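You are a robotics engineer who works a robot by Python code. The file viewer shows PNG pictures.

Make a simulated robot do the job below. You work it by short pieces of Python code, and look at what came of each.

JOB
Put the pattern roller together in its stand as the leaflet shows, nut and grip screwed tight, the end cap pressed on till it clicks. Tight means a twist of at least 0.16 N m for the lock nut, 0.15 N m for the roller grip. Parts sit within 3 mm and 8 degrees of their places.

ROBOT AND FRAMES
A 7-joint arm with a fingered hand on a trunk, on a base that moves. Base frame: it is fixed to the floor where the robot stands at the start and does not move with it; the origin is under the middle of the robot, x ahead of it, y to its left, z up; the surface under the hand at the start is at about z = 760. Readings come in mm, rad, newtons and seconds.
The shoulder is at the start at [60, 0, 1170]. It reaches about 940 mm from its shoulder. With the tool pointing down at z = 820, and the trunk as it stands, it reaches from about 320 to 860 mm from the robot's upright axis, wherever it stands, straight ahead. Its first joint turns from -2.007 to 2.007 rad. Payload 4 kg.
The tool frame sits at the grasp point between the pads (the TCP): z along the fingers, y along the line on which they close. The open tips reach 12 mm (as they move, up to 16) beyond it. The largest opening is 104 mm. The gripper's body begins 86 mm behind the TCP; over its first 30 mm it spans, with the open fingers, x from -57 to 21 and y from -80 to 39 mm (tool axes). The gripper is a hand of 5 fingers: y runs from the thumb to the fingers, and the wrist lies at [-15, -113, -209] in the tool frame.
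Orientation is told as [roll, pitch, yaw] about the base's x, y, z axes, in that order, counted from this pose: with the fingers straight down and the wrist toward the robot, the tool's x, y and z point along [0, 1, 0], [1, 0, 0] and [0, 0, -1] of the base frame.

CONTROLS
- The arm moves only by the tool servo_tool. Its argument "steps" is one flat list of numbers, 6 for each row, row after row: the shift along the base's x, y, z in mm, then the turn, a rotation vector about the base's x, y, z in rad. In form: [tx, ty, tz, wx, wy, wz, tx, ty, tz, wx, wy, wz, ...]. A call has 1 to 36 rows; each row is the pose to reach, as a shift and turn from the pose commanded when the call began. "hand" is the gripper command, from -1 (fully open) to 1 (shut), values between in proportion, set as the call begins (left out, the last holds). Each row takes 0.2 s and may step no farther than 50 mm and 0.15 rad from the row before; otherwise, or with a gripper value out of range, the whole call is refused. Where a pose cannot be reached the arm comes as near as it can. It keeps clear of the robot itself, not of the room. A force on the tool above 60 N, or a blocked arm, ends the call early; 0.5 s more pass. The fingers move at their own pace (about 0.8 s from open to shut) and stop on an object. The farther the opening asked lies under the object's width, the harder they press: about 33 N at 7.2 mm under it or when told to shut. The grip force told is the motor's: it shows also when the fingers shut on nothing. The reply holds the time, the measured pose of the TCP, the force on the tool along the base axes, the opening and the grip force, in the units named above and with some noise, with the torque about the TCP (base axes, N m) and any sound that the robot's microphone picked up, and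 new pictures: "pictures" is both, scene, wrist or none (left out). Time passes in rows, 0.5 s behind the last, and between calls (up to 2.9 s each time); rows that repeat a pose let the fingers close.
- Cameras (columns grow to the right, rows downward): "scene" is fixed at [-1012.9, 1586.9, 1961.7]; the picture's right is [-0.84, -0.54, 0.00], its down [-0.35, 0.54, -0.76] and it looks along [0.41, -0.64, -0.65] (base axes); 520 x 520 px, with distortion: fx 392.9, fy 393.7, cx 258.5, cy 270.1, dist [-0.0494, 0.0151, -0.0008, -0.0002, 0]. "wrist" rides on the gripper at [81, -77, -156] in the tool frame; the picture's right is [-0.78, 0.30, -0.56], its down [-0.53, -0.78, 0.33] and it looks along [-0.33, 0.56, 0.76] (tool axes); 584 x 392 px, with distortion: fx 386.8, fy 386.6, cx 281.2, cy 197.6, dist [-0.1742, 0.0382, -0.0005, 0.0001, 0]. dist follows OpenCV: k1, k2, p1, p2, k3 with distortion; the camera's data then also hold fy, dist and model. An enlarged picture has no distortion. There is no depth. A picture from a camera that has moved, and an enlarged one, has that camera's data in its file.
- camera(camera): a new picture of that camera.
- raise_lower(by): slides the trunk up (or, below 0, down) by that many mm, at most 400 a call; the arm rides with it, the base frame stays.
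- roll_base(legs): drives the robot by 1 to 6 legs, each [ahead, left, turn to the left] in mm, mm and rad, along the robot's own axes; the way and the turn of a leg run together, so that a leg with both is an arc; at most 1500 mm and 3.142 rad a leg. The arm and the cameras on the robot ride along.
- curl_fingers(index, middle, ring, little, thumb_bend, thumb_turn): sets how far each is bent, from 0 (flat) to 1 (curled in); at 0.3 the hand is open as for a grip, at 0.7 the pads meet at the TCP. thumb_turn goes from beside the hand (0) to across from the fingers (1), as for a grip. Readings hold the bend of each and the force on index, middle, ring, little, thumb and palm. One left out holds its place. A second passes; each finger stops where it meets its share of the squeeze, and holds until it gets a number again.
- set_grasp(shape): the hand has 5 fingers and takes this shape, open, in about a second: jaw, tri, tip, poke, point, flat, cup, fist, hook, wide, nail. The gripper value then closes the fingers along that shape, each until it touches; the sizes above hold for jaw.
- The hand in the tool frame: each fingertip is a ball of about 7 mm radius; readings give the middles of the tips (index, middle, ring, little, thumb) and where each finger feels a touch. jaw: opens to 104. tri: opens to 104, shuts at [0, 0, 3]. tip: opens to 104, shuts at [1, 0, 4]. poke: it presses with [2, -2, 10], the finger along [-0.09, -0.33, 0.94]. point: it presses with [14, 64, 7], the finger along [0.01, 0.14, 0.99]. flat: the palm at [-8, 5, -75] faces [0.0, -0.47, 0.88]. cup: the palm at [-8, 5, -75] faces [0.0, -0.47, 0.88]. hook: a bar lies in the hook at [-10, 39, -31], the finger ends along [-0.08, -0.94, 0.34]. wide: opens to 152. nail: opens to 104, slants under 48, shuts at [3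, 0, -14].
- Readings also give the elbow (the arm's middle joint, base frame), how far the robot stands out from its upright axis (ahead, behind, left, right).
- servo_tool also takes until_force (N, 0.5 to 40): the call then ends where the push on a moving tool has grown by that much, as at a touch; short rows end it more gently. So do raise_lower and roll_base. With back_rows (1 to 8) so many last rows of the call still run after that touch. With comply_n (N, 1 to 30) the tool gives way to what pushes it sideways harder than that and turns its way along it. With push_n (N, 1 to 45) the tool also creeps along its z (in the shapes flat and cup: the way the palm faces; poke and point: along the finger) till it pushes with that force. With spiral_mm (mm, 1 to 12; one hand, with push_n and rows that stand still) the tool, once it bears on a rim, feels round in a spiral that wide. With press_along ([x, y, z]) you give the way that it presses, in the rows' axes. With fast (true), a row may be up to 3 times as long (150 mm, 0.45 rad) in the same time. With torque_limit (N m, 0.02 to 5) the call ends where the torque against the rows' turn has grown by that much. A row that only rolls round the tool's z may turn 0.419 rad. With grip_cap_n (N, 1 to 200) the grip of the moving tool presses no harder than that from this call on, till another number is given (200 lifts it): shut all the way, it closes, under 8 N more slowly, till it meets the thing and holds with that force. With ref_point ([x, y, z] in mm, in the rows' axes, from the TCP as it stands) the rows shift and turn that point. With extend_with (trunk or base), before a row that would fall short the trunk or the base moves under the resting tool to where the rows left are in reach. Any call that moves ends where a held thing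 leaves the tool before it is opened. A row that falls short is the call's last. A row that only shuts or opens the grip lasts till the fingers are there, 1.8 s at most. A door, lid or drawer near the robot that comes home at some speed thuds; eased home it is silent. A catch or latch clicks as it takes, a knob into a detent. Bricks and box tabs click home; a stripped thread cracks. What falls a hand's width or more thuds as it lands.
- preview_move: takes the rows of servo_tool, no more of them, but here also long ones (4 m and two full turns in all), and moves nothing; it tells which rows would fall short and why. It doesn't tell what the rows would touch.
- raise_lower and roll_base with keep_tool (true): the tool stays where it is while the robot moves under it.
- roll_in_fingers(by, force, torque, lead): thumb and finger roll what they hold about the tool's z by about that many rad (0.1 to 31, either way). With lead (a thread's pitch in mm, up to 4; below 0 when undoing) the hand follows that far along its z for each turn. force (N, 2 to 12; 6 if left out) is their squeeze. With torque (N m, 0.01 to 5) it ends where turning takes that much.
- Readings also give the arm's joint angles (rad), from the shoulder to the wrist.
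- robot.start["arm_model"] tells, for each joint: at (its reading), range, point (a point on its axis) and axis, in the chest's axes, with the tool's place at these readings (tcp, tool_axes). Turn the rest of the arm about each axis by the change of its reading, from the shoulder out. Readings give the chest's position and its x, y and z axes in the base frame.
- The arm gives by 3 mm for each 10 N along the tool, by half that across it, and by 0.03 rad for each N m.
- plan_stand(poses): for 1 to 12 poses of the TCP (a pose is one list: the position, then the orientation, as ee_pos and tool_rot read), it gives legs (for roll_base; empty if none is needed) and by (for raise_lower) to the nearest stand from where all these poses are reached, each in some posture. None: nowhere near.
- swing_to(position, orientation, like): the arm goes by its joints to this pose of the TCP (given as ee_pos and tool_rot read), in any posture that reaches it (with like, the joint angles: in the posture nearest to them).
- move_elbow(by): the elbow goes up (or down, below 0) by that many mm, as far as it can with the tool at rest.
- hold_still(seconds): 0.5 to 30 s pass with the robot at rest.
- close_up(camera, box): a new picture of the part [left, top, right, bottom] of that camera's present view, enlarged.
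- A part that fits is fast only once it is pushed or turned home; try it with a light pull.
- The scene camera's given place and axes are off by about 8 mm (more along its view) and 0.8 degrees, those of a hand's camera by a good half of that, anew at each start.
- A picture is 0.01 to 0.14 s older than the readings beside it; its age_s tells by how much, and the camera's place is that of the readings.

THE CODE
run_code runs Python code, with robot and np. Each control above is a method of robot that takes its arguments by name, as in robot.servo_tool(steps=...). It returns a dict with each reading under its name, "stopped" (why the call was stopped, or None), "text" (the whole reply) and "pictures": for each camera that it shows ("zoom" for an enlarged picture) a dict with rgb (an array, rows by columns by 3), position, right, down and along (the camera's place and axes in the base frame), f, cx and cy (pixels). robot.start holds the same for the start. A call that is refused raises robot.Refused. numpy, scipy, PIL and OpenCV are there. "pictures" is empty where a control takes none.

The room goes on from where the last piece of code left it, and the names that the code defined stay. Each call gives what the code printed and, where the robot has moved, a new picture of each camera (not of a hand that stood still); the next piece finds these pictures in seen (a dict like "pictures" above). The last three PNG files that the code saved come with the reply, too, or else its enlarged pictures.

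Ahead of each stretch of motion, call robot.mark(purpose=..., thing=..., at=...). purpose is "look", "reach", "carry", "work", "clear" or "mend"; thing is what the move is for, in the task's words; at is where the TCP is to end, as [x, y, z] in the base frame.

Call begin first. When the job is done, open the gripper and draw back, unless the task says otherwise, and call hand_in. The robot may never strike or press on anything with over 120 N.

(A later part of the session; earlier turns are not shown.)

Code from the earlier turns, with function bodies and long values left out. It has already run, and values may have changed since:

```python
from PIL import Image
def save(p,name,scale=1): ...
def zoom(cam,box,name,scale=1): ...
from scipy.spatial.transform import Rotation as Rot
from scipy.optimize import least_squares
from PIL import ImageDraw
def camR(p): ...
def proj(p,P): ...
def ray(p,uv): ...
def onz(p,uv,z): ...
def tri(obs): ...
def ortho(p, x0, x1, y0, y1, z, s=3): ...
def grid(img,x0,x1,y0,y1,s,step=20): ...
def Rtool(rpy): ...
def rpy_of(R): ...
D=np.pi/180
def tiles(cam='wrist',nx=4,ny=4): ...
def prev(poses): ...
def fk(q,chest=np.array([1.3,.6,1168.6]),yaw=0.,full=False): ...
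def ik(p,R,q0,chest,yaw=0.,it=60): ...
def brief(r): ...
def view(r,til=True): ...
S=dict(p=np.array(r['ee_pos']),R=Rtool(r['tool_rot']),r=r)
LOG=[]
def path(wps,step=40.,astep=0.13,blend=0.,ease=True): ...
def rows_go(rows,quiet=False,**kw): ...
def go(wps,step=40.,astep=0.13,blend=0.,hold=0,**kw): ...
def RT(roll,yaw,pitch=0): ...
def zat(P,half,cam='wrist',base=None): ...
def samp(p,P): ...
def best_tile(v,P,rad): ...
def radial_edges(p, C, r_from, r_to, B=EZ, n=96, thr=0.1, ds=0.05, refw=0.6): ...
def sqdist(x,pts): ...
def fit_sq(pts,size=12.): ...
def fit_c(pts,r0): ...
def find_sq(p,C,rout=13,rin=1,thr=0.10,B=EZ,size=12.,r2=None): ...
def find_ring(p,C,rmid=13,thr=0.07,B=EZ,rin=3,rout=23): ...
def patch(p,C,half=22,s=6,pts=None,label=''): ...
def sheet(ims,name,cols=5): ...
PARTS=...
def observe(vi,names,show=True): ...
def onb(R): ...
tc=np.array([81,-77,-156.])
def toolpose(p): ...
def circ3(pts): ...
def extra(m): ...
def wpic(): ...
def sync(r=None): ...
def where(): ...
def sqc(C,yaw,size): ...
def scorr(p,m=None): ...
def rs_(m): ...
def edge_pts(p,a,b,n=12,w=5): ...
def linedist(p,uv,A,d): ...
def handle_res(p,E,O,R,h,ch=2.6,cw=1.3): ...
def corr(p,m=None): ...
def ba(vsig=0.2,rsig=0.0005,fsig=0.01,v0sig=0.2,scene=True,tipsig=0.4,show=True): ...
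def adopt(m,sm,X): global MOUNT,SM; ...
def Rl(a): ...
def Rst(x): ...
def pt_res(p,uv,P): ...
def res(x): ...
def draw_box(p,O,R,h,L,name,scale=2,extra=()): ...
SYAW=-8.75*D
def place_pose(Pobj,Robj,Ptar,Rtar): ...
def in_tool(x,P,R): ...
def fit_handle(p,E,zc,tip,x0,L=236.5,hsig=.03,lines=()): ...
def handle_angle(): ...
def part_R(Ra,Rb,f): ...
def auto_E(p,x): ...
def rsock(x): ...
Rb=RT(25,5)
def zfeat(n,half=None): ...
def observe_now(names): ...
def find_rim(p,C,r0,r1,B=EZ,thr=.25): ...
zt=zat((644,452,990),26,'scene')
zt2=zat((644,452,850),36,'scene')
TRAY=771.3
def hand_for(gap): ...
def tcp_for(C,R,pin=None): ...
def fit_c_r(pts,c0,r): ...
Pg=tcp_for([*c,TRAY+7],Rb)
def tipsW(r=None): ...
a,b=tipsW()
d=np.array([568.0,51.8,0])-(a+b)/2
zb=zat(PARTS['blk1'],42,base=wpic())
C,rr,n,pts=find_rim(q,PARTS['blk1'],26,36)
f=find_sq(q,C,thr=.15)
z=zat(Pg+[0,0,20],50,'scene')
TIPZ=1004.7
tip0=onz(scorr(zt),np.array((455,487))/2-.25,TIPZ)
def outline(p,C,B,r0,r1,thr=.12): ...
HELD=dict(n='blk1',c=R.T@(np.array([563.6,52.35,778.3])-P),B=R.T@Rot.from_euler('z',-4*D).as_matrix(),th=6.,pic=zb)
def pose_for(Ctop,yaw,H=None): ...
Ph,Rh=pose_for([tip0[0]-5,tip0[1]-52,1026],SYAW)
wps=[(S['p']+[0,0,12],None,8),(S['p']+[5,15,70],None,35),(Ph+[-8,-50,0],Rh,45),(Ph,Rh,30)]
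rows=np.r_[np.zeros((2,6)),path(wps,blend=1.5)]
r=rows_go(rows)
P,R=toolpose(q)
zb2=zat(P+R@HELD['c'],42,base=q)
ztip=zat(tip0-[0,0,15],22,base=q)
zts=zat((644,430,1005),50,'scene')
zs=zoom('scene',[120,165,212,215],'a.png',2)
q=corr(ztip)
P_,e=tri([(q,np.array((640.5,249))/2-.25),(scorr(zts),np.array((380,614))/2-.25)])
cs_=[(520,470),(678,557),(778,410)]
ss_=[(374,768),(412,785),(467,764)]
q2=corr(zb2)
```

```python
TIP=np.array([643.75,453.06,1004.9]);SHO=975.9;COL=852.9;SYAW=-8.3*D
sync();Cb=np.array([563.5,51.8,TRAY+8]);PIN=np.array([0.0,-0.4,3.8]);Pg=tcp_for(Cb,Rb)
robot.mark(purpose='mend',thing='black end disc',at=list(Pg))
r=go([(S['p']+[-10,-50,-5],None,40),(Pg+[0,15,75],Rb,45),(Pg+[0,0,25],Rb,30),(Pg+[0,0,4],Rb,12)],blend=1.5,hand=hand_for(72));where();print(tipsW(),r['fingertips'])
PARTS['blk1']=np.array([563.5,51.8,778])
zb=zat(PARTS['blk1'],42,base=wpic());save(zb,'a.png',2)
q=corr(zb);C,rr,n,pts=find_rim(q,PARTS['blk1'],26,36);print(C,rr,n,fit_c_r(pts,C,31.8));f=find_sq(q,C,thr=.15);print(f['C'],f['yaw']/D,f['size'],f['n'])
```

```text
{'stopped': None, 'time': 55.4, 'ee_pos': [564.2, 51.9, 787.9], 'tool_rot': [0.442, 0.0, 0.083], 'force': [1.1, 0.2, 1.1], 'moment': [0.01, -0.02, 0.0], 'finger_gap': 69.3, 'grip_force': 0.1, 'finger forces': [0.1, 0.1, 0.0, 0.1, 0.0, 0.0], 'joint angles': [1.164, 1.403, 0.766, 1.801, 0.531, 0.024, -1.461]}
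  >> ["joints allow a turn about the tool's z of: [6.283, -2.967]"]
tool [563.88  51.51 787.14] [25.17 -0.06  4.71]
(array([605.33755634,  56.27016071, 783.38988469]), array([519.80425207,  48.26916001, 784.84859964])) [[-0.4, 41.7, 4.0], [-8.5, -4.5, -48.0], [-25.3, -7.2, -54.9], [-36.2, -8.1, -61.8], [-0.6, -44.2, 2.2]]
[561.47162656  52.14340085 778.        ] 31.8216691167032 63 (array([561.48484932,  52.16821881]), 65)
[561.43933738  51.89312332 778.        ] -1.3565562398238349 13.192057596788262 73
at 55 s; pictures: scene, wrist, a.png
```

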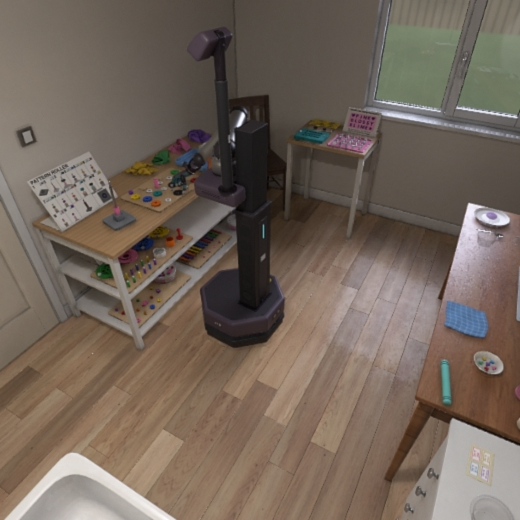

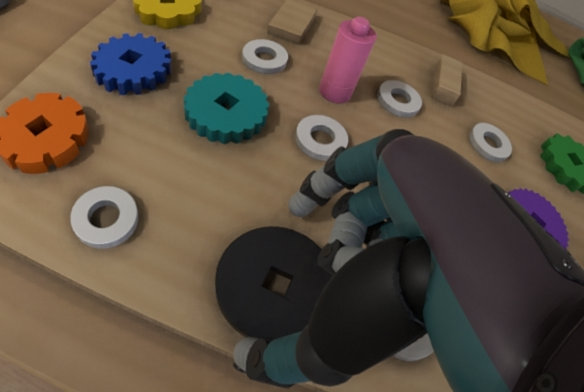

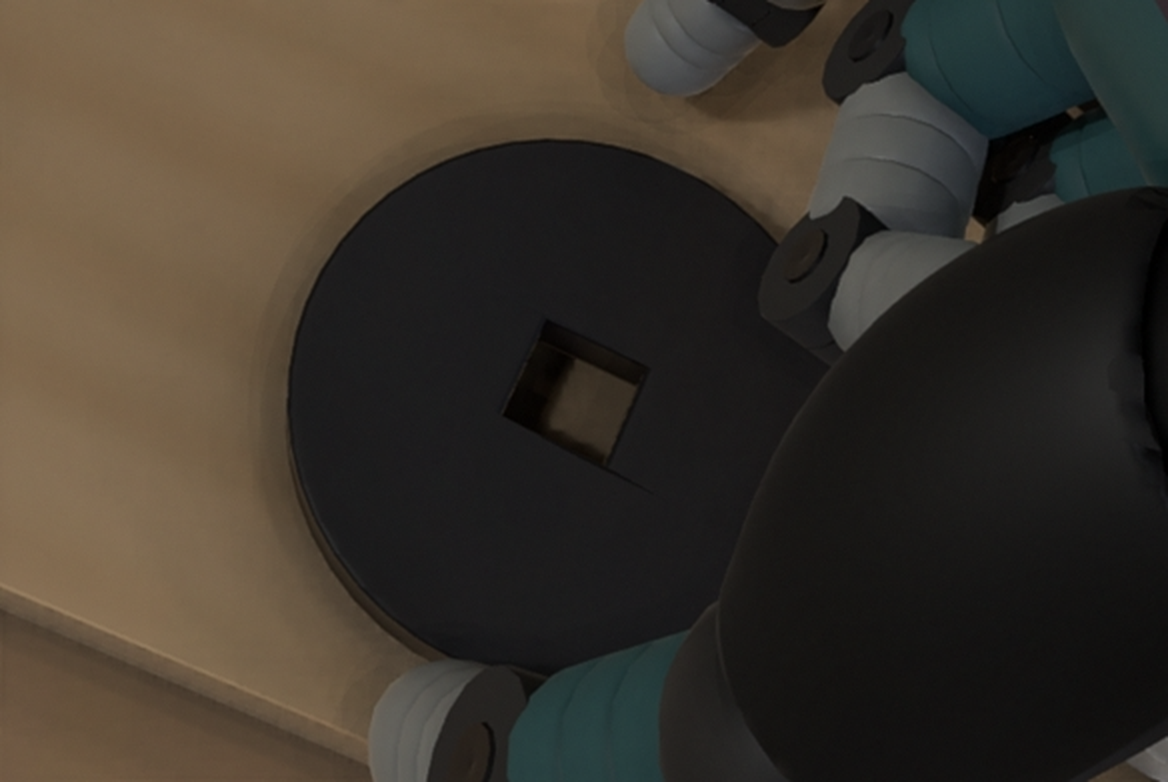

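```python
robot.mark(purpose='reach',thing='black end disc',at=[562.5,51,781])
r=rows_go([[-1,-.2,-2,0,-.012,0],[-1,-.2,-3.5,0,-.012,0],[-1,-.2,-3.5,0,-.012,0],[-1,-.2,-3.5,0,-.012,0],[-1,-.2,-3.5,0,-.012,0]],push_n=6,press_along=[0,0,-1]);where();print(tipsW(),r['fingertips'])
zb=zat(PARTS['blk1'],42,base=wpic());save(zb,'a.png',2)
z=zat(Pg+[0,0,20],50,'scene');save(z,'b.png',2)
```

```text
{'stopped': None, 'time': 56.6, 'ee_pos': [564.5, 51.6, 782.0], 'tool_rot': [0.438, -0.021, 0.081], 'force': [-1.0, -0.9, 6.5], 'moment': [0.0, -0.25, 0.0], 'finger_gap': 69.0, 'grip_force': 0.0, 'finger forces': [6.6, 0.0, 0.0, 0.1, 1.2, 0.0], 'joint angles': [1.19, 1.445, 0.782, 1.796, 0.503, 0.009, -1.484]}
  >> ['mean force: [-0.54, -0.81, 5.81]', 'touch: [[-5.2, 45.8, 9.7], -, -, -, [-2.7, -43.6, 9.0]]', "joints allow a turn about the tool's z of: [6.283, -2.967]"]
tool [562.83  51.66 782.25] [25.05 -1.21  4.74]
(array([605.04876705,  57.70351877, 779.36919554]), array([518.81004732,  48.39433135, 779.06546878])) [[0.7, 42.5, 4.5], [-8.5, -4.5, -48.0], [-25.3, -7.2, -54.9], [-36.2, -8.1, -61.8], [-0.6, -44.2, 2.2]]
at 57 s; pictures: scene, wrist, a.png, b.png
```

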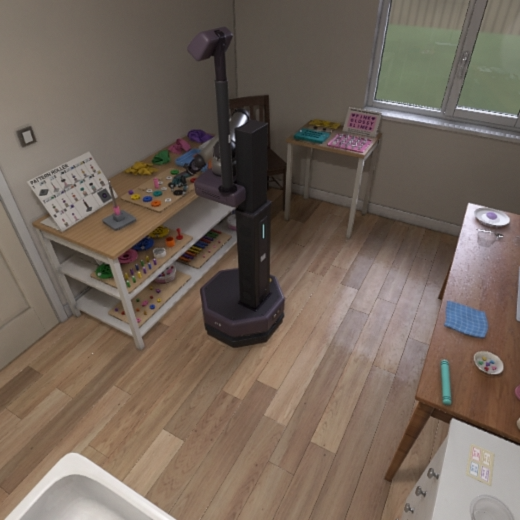

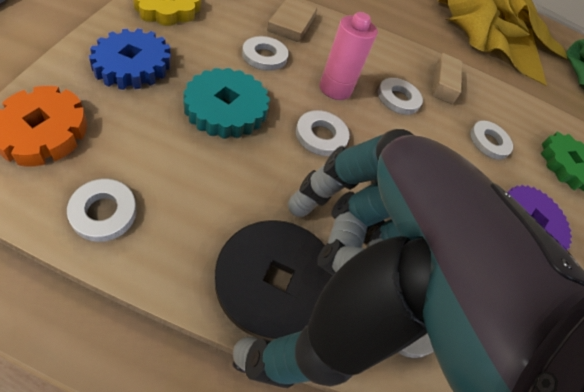

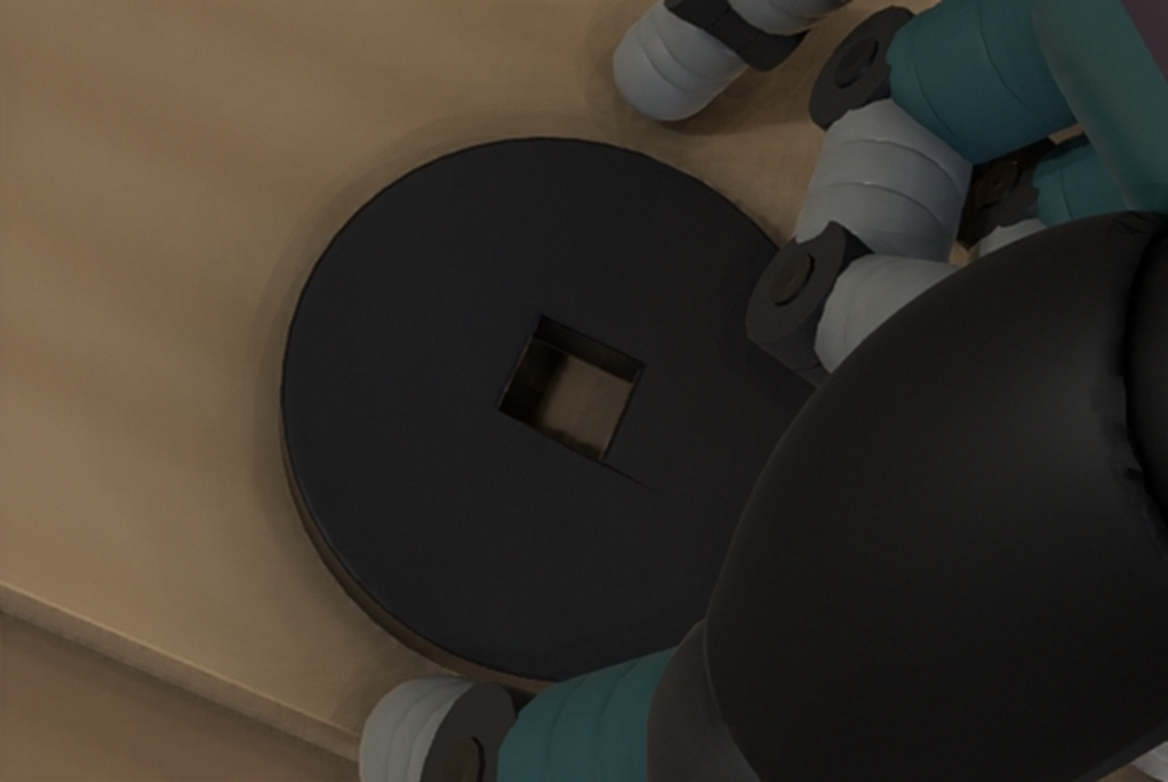

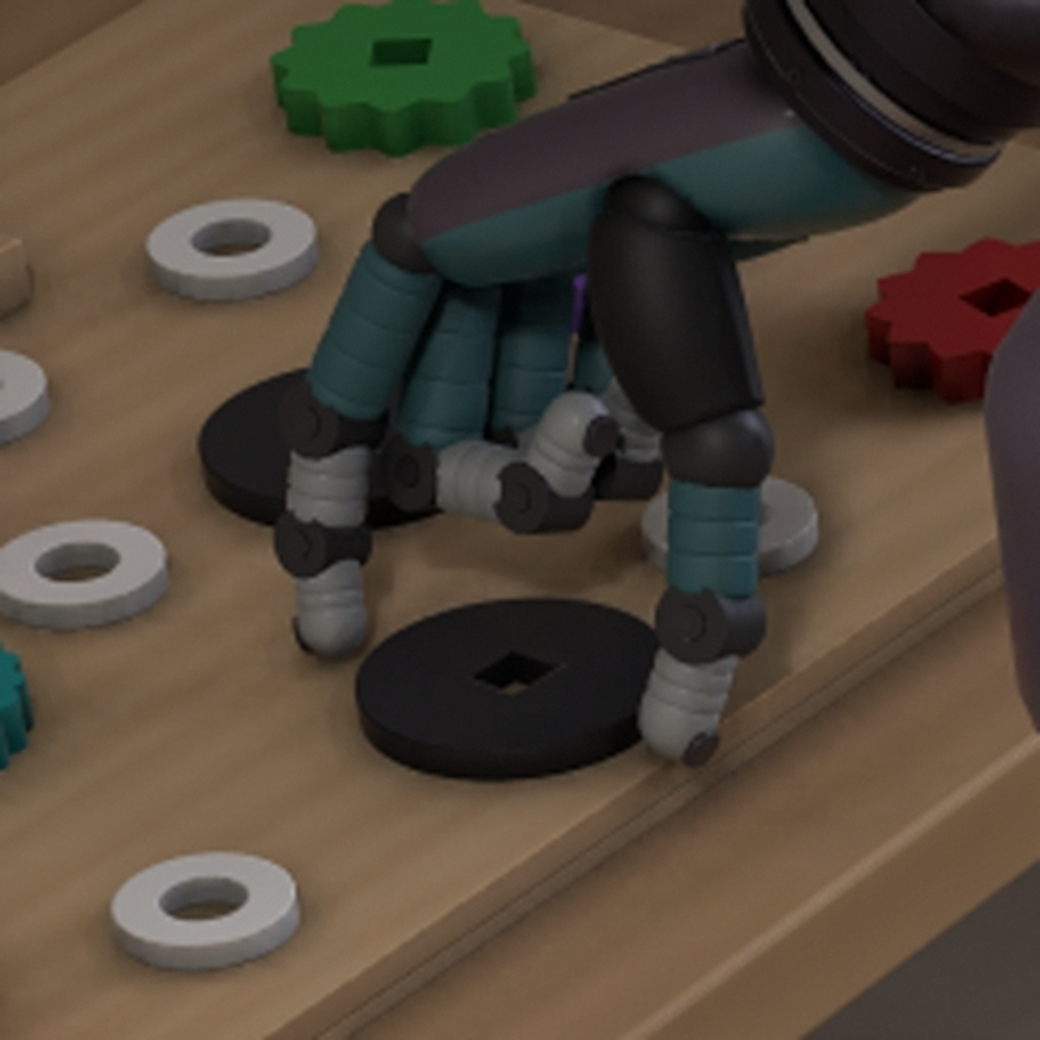

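```python
r=rows_go([[0,0,0,0,-.004,0]]*4,hand=1,grip_cap_n=8,push_n=3,press_along=[0,0,-1]);where();print(tipsW(),r['fingertips'])
r=robot.hold_still(seconds=0.5);S['r']=r;brief(r);print(r['touch'],r['fingertips'],r['mean force'])
zb=zat(PARTS['blk1'],42,base=wpic());save(zb,'a.png',2)
z=zat(Pg+[0,0,20],50,'scene');save(z,'b.png',2)
```

```text
{'stopped': None, 'time': 58.1, 'ee_pos': [563.5, 51.1, 782.2], 'tool_rot': [0.439, -0.023, 0.083], 'force': [-0.6, -0.1, 4.3], 'moment': [0.02, -0.14, -0.06], 'finger_gap': 59.6, 'grip_force': 8.1, 'finger forces': [6.3, 0.0, 0.0, 0.0, 4.3, 0.1], 'joint angles': [1.196, 1.447, 0.785, 1.798, 0.499, 0.009, -1.485]}
  >> ['mean force: [0.44, 0.01, 4.11]', 'touch: [[-3.4, 34.1, 9.0], -, -, -, [-3.2, -40.1, 6.5]]', "joints allow a turn about the tool's z of: [6.283, -2.967]"]
tool [563.05  50.48 782.14] [25.11 -1.42  4.73]
(array([597.55614089,  55.05154056, 779.82214445]), array([521.25776144,  48.55428765, 777.83644618])) [[0.2, 34.7, 3.6], [-8.1, -3.1, -47.1], [-24.8, -7.9, -56.0], [-36.2, -8.4, -63.3], [0.0, -41.9, 3.6]]
{'stopped': None, 'time': 58.6, 'ee_pos': [564.7, 51.9, 782.5], 'tool_rot': [0.44, -0.022, 0.083], 'force': [-0.7, -1.0, 5.3], 'moment': [-0.01, 0.0, 0.02], 'finger_gap': 58.4, 'grip_force': 8.0, 'finger forces': [8.3, 0.0, 0.1, 0.1, 8.5, 0.0], 'joint angles': [1.194, 1.443, 0.784, 1.799, 0.501, 0.01, -1.484]}
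[[-1.1, 29.8, 7.0], None, None, None, [-1.7, -37.7, 4.9]] [[0.5, 32.9, 3.4], [-7.3, -3.1, -54.2], [-25.0, -7.2, -60.6], [-36.2, -7.5, -66.5], [-0.5, -40.4, 3.5]] [-0.83, -0.35, 4.43]
at 59 s; pictures: scene, wrist, a.png, b.png
```

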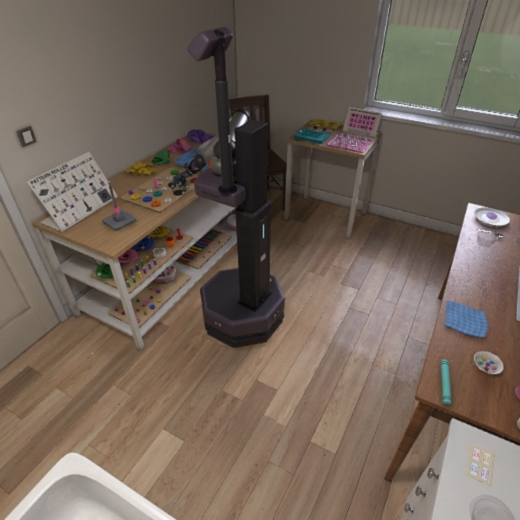

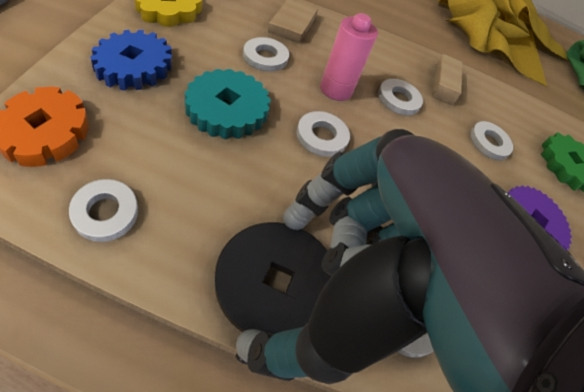

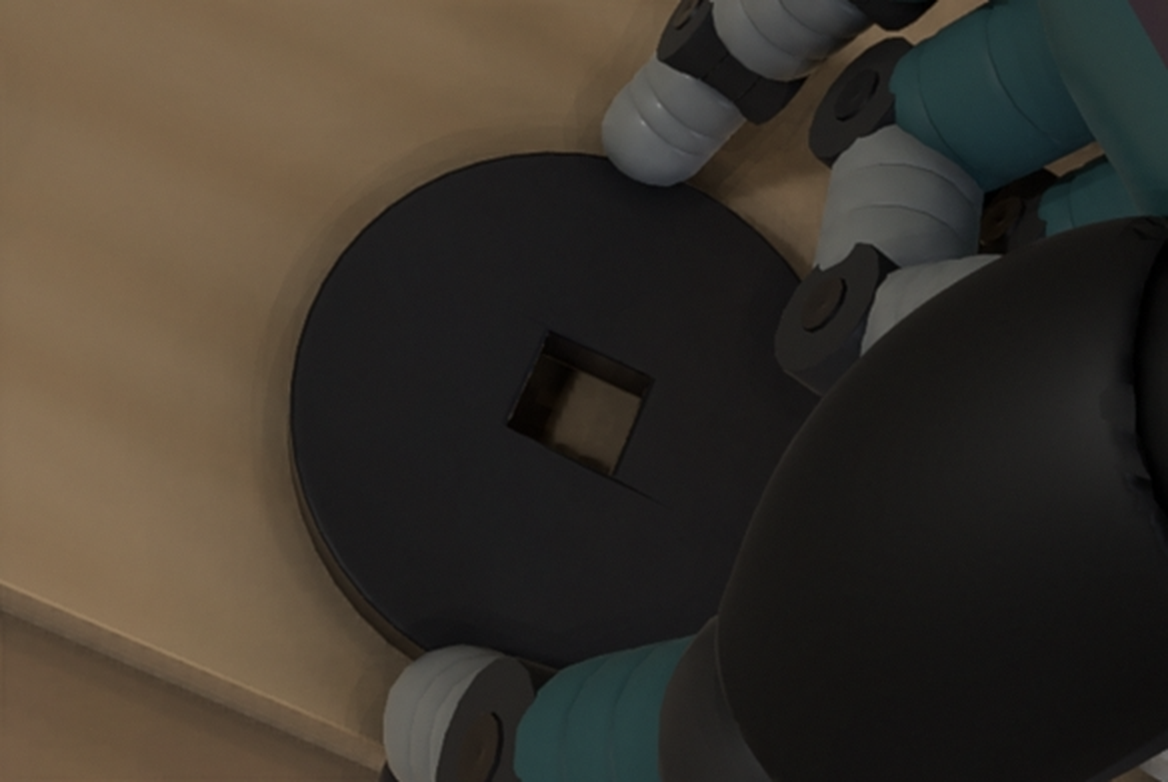

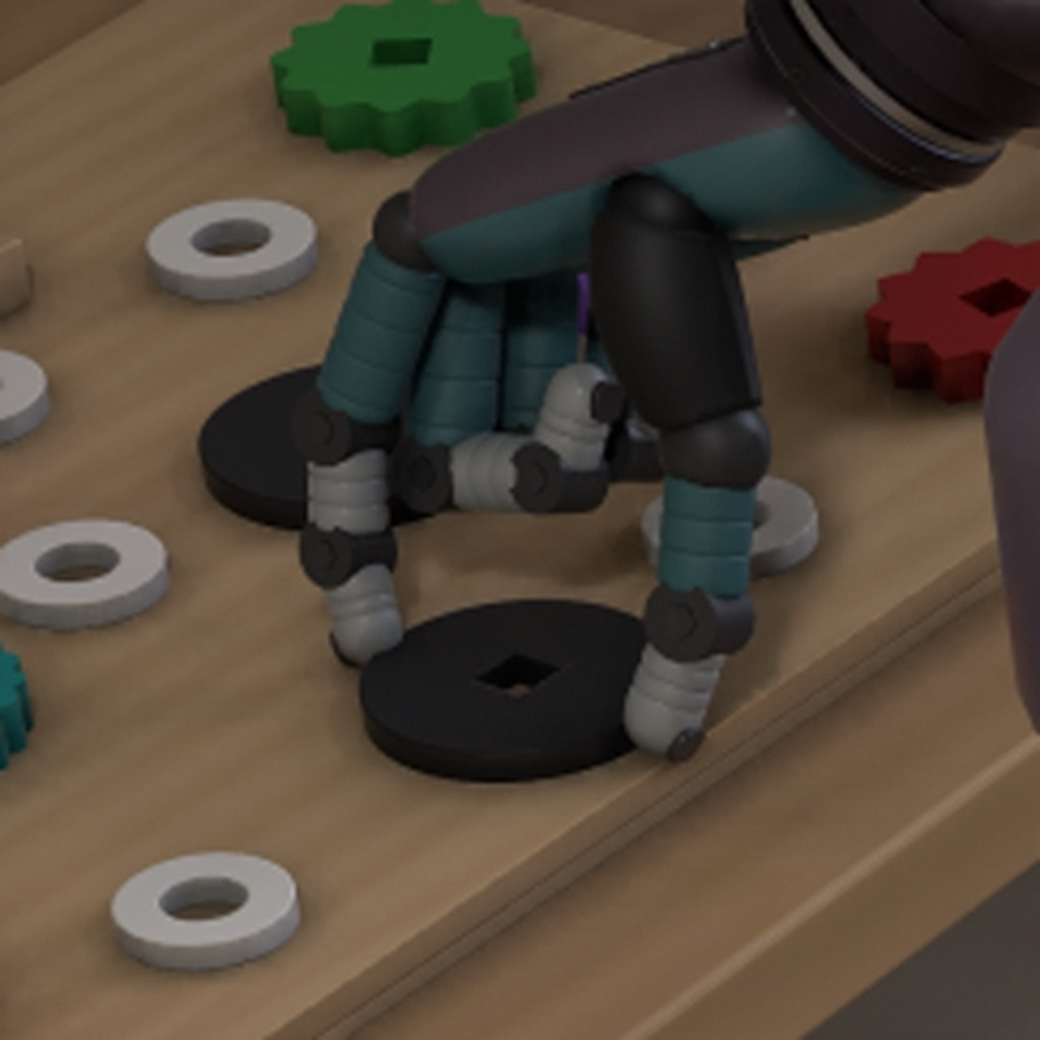

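```python
robot.mark(purpose='carry',thing='black end disc',at=[563,51,797])
r=rows_go([[0,0,z,0,0,0] for z in (3,8,15)]);where();print(r['fingertips'])
zb2=zat(PARTS['blk1']+[0,0,13],42,base=wpic());save(zb2,'a.png',2)
z=zat(Pg+[0,0,20],50,'scene');save(z,'b.png',2)
```

```text
{'stopped': None, 'time': 59.8, 'ee_pos': [563.4, 50.6, 796.0], 'tool_rot': [0.437, -0.018, 0.081], 'force': [-0.1, 0.5, -0.2], 'moment': [-0.01, 0.0, 0.0], 'finger_gap': 49.9, 'grip_force': 7.7, 'finger forces': [8.0, 0.1, 0.1, 0.0, 7.1, 0.0], 'joint angles': [1.19, 1.4, 0.785, 1.822, 0.513, 0.016, -1.463]}
  >> ['touch: [[-3.1, 33.3, 11.0], -, -, -, [-1.1, -30.3, 3.1]]', "joints allow a turn about the tool's z of: [6.283, -2.967]"]
tool [562.81  51.6  794.85] [25.11 -1.08  4.74]
[[0.4, 31.1, 3.4], [-8.2, -2.0, -59.3], [-26.6, -3.3, -65.7], [-37.5, -5.3, -70.8], [-0.4, -35.4, 3.3]]
at 60 s; pictures: scene, wrist, a.png, b.png
```

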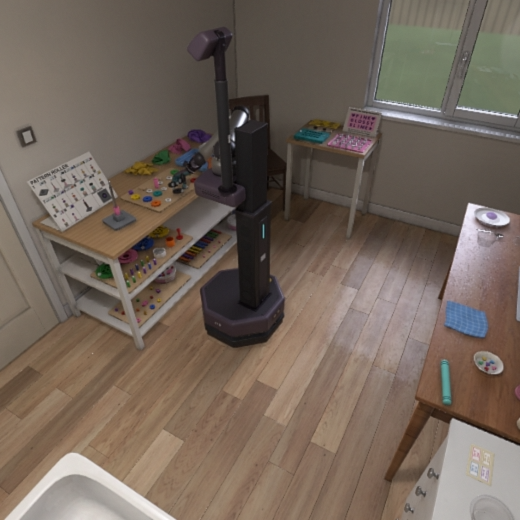

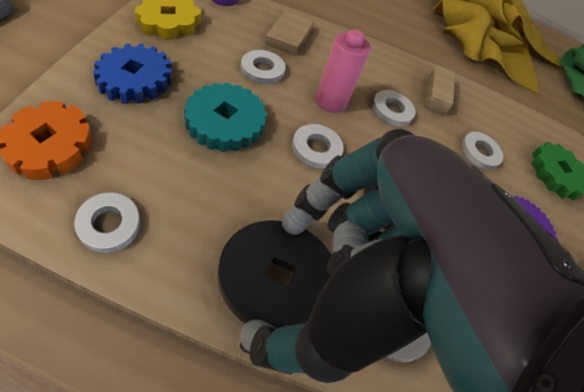

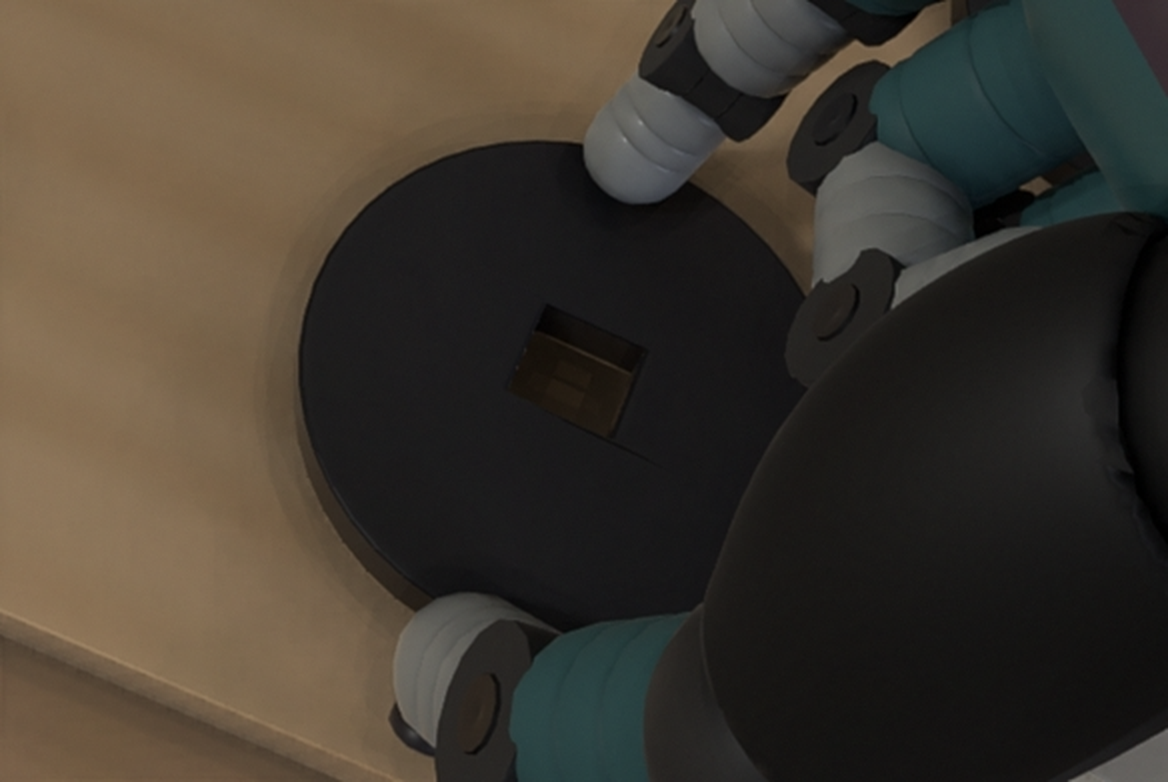

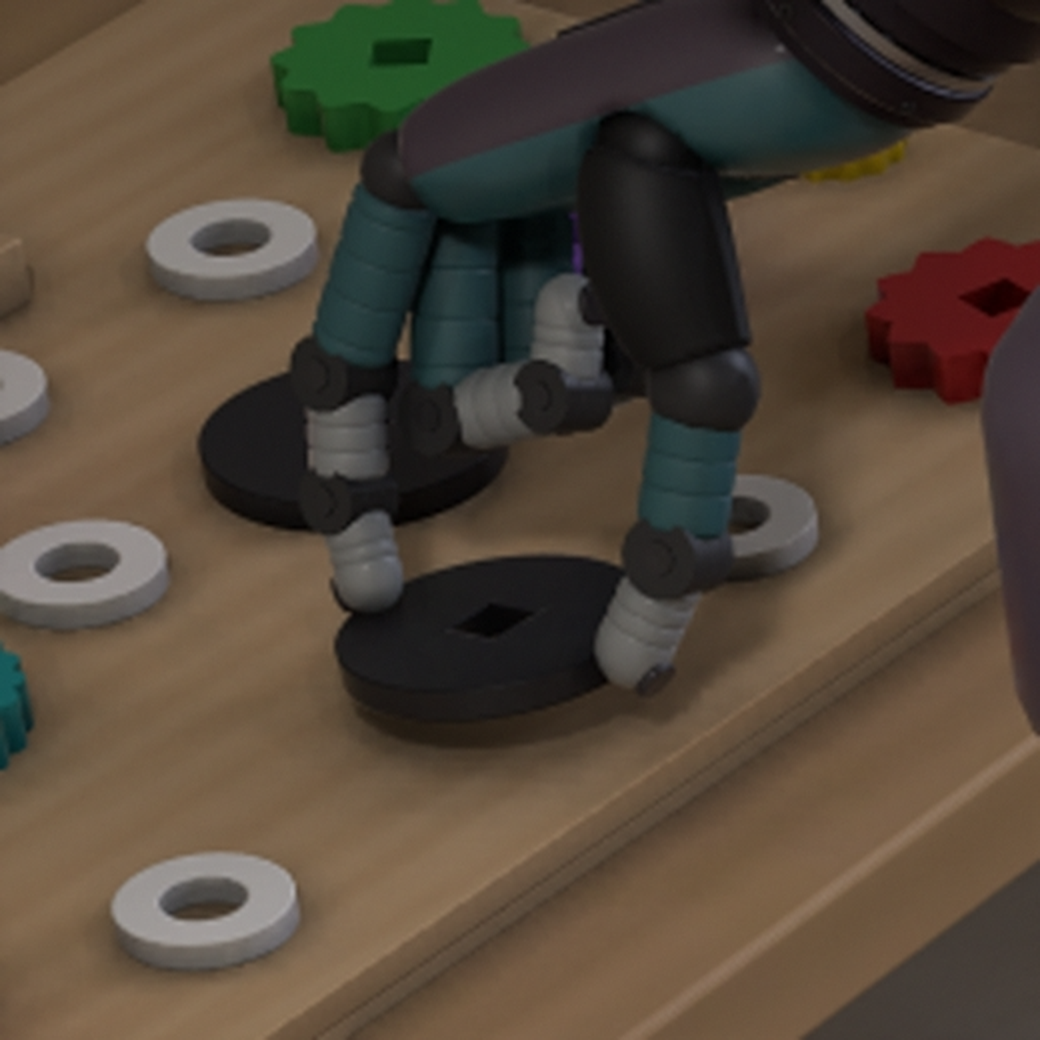

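```python
def onplane(p,uv,C,B):
    d=ray(p,uv);o=np.array(p['position']);t=((C-o)@B[:,2])/(d@B[:,2]);return (o+d*t[:,None]-C)@B[:,:2]
def fit_held(p,C,B,kind,prior=(3,15*D),Rout=None,its=3,show=None,hole=None):
    # pose of the top face: centre C, axes B
    C=np.array(C,float);C0=C.copy();B0=B.copy()
    for it in range(its):
        if kind=='washer':
            pin=radial_edges(p,C,13,4,B,thr=.07);pout=radial_edges(p,C,13,22,B,thr=.07);Ro=17.9
        else:
            pin=radial_edges(p,C,13 if it==0 else 11.3,2,B,thr=.15 if kind=='disc' else .10)
            pout=radial_edges(p,C,26,36,B,n=120,thr=.25) if kind=='disc' else (radial_edges(p,C,18,33,B,n=240,thr=.10) if Rout is not None else np.zeros((0,2)));Ro=31.8
        uin=proj(p,C+pin@B[:,:2].T);uout=proj(p,C+pout@B[:,:2].T)
        hs=hole or (13.05 if kind=='disc' else 12.7)
        def res(x,det=False):
            Bx=B@Rot.from_rotvec(x[3:]).as_matrix();Cx=C+x[:3];a=onplane(p,uin,Cx,Bx);b=onplane(p,uout,Cx,Bx)
            ri=np.linalg.norm(a,axis=1)-8.75 if kind=='washer' else np.abs(a).max(1)-hs/2
            ro=np.linalg.norm(b,axis=1)-Ro if kind!='wheel' else (Rout(b) if len(b) else np.zeros(0))
            if det: return ri,ro
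            return np.r_[ri/(.25 if kind=='disc' else .1),ro/.1,(Cx-C0)/prior[0],Rot.from_matrix(B0.T@Bx).as_rotvec()/prior[1]]
        s=least_squares(res,np.zeros(6),loss='soft_l1',f_scale=2,x_scale=[1,1,1,.03,.03,.03]);s=least_squares(res,s.x,loss='cauchy',f_scale=1.5,x_scale=[1,1,1,.03,.03,.03])
        ri,ro=res(s.x,True);C=C+s.x[:3];B=B@Rot.from_rotvec(s.x[3:]).as_matrix()
    if show:
        im=Image.fromarray(p['rgb']).resize((p['rgb'].shape[1]*2,p['rgb'].shape[0]*2),Image.LANCZOS);d=ImageDraw.Draw(im)
        for u,e in zip(np.r_[uin,uout]*2+.5,np.r_[ri,ro]): d.ellipse([u[0]-2,u[1]-2,u[0]+2,u[1]+2],fill=(0,255,0) if abs(e)<.25 else (255,0,0))
        im.save(show)
    return C,B,(int((abs(ri)<.25).sum()),int((abs(ro)<.25).sum()))
def rep(C,B): return dict(C=np.round(C,2).tolist(),tilt_xy_yaw=np.round(Rot.from_matrix(B).as_euler('xyz')/D,2).tolist())
Bz=lambda a:Rot.from_euler('z',a).as_matrix()
C,B,n=fit_held(corr(zb),[561,52,778],Bz(-1.4*D),'disc');print('on tray',rep(C,B),n)
C,B,n=fit_held(corr(zb2),[564,52,787],Rot.from_euler('y',5*D).as_matrix()@Bz(-1.4*D),'disc',show='a.png');print('held',rep(C,B),n)
P,R=toolpose(zb2);HELD=dict(n='blk1',kind='disc',c=R.T@(C-P),B=R.T@B,th=6.);print(HELD['c'])
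r=robot.hold_still(seconds=0.5);S['r']=r;brief(r);print(r['touch'],r['fingertips'])
zb3=zat(PARTS['blk1']+[0,0,13],42,base=wpic())
C,B,n=fit_held(corr(zb3),C,B,'disc',show='b.png');print('held',rep(C,B),n)
```

```text
on tray {'C': [567.4, 54.67, 762.23], 'tilt_xy_yaw': [-4.86, -7.14, -3.15]} (25, 50)
held {'C': [564.75, 52.72, 789.01], 'tilt_xy_yaw': [0.8, 6.18, -0.67]} (65, 53)
[-1.6281228   1.92000396  5.72676434]
{'stopped': None, 'time': 60.3, 'ee_pos': [563.3, 50.7, 796.0], 'tool_rot': [0.437, -0.018, 0.081], 'force': [0.2, -0.6, 0.5], 'moment': [0.03, 0.0, -0.02], 'finger_gap': 50.2, 'grip_force': 7.6, 'finger forces': [8.1, 0.0, 0.1, 0.0, 7.1, 0.0], 'joint angles': [1.19, 1.4, 0.785, 1.822, 0.513, 0.016, -1.461]}
[[-2.9, 33.1, 11.3], None, None, None, [-1.3, -30.1, 2.1]] [[0.4, 31.1, 3.4], [-8.2, -2.0, -59.3], [-26.6, -3.3, -65.7], [-37.5, -5.3, -70.8], [-0.4, -35.4, 3.3]]
held {'C': [564.64, 52.75, 788.77], 'tilt_xy_yaw': [0.5, 6.23, -1.83]} (73, 53)
at 60 s; pictures: scene, wrist, a.png, b.png
```

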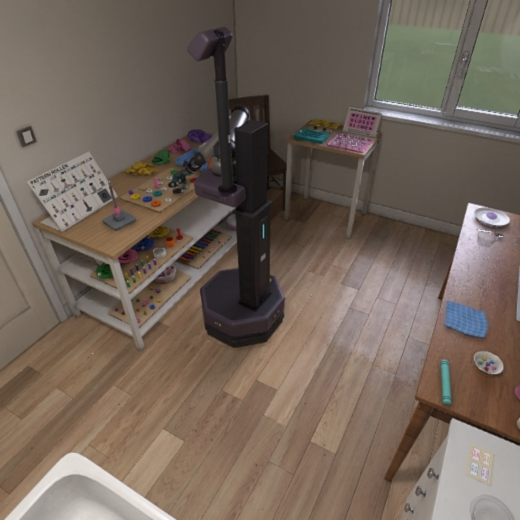

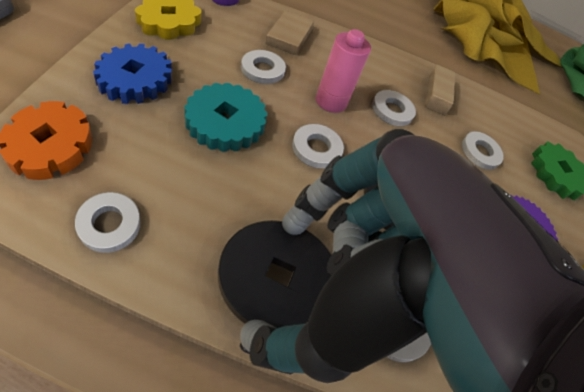

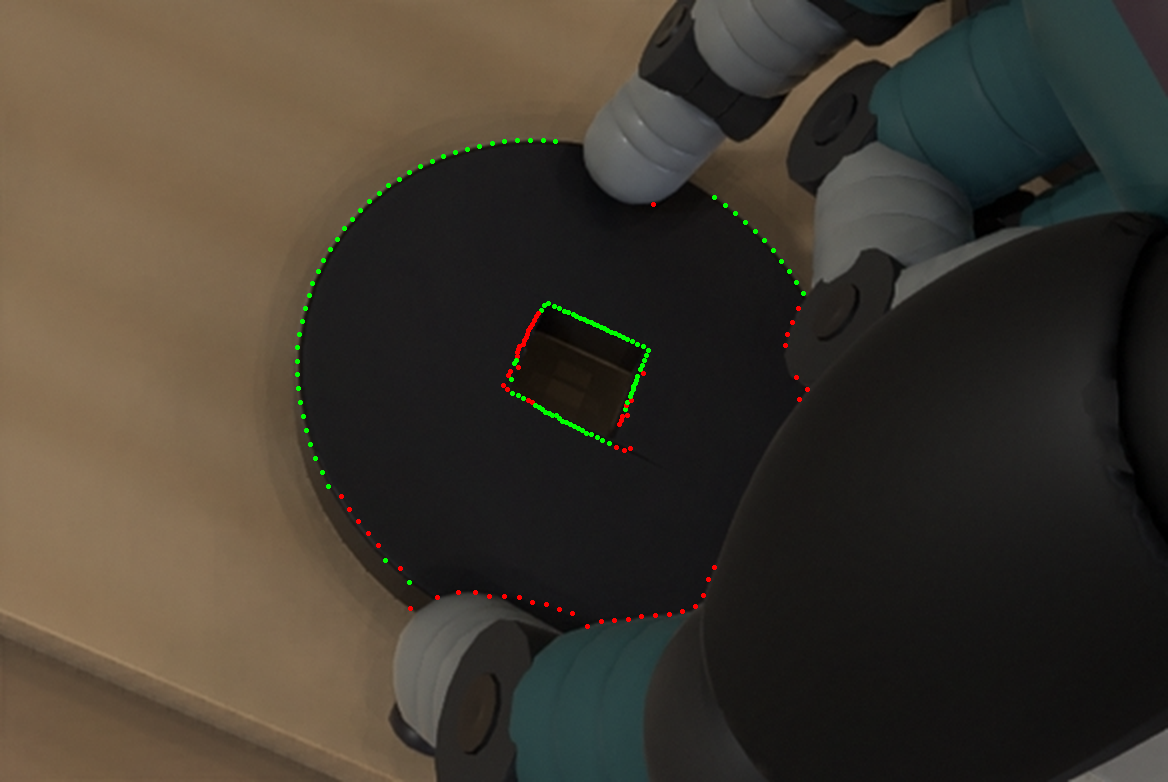

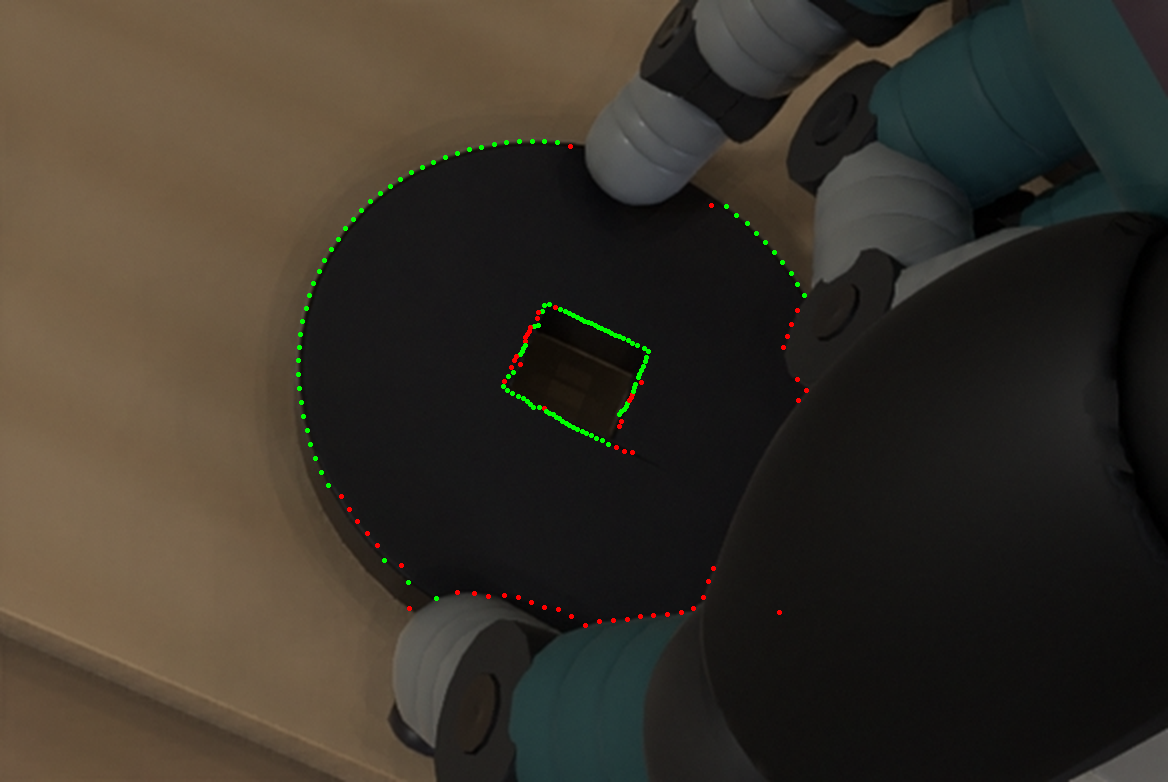

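```python
P,R=toolpose(zb3);HELD=dict(n='blk1',kind='disc',c=R.T@(C-P),B=R.T@B@Bz(.5*D),th=6.)
def pose_for(Ctop,yaw,H=None,xroll=0.):
    H=H or HELD;R=Rot.from_euler('x',xroll).as_matrix()@Bz(yaw)@H['B'].T;return np.array(Ctop)-R@H['c'],R
def los_hover(h,yaw,xroll=0.):
    # top-face centre h above the tip, on the camera's line of sight to the tip
    P,R=pose_for(TIP+[0,0,h],yaw,xroll=xroll);d=R@(HELD['c']-tc);d=d/-d[2]
    return P-np.r_[d[:2],0]*(h-HELD['th']/2),R
sync()
Ph,Rh=los_hover(14,SYAW,2*D);print(Ph,rpy_of(Rh)/D)
wps=[(S['p']+[5,12,60],None,25),(Ph+[-8,-80,10],Rh,38),(Ph+[0,-12,8],Rh,30),(Ph,Rh,10)]
rows=path(wps,blend=1.5);print(len(rows))
robot.mark(purpose='carry',thing='black end disc',at=list(Ph))
r=rows_go(rows);where();print(r['fingertips'])
def held_now(show='a.png',half=None,**kw):
    q=wpic();P,R=toolpose(q);z=zat(P+R@HELD['c'],half or (24 if HELD['kind']=='washer' else 38),base=q)
    C,B,n=fit_held(corr(z),P+R@HELD['c'],R@HELD['B'],HELD['kind'],show=show,**kw);print('held',rep(C,B),n,'expected',rep(P+R@HELD['c'],R@HELD['B']));return z,C,B
z,C,B=held_now(prior=(1,3*D))
ztip=zat(TIP,14,base=wpic());save(ztip,'b.png',2);print(proj(corr(ztip),TIP)*2+.5)
zts=zat((644,440,1005),50,'scene');save(zts,'c.png',2)
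```

```text
[ 634.53977135  452.69446385 1024.69813951] [25.91886456 -7.11388805 -2.34925945]
18
{'stopped': None, 'time': 64.8, 'ee_pos': [634.9, 453.3, 1026.0], 'tool_rot': [0.448, -0.121, -0.039], 'force': [-1.0, -0.2, -0.6], 'moment': [-0.01, 0.02, 0.0], 'finger_gap': 49.6, 'grip_force': 8.4, 'finger forces': [7.9, 0.0, 0.1, 0.0, 7.2, 0.0], 'joint angles': [0.279, 1.068, 1.204, 1.796, 1.025, -0.792, -1.044]}
  >> ['touch: [[-3.2, 33.1, 11.2], -, -, -, [-0.8, -30.2, 2.1]]', "joints allow a turn about the tool's z of: [5.585, -3.84]"]
tool [ 634.6   451.69 1024.83] [25.52 -7.07 -2.41]
[[0.4, 31.1, 3.4], [-8.2, -2.0, -59.3], [-26.6, -3.3, -65.7], [-37.5, -5.3, -70.8], [-0.4, -35.4, 3.3]]
held {'C': [637.7, 452.44, 1018.82], 'tilt_xy_yaw': [1.24, 0.62, -7.91]} (69, 54) expected {'C': [637.32, 452.52, 1019.03], 'tilt_xy_yaw': [1.58, 0.29, -8.4]}
[586.49683271 383.3476711 ]
at 65 s; pictures: scene, wrist, a.png, b.png, c.png
```

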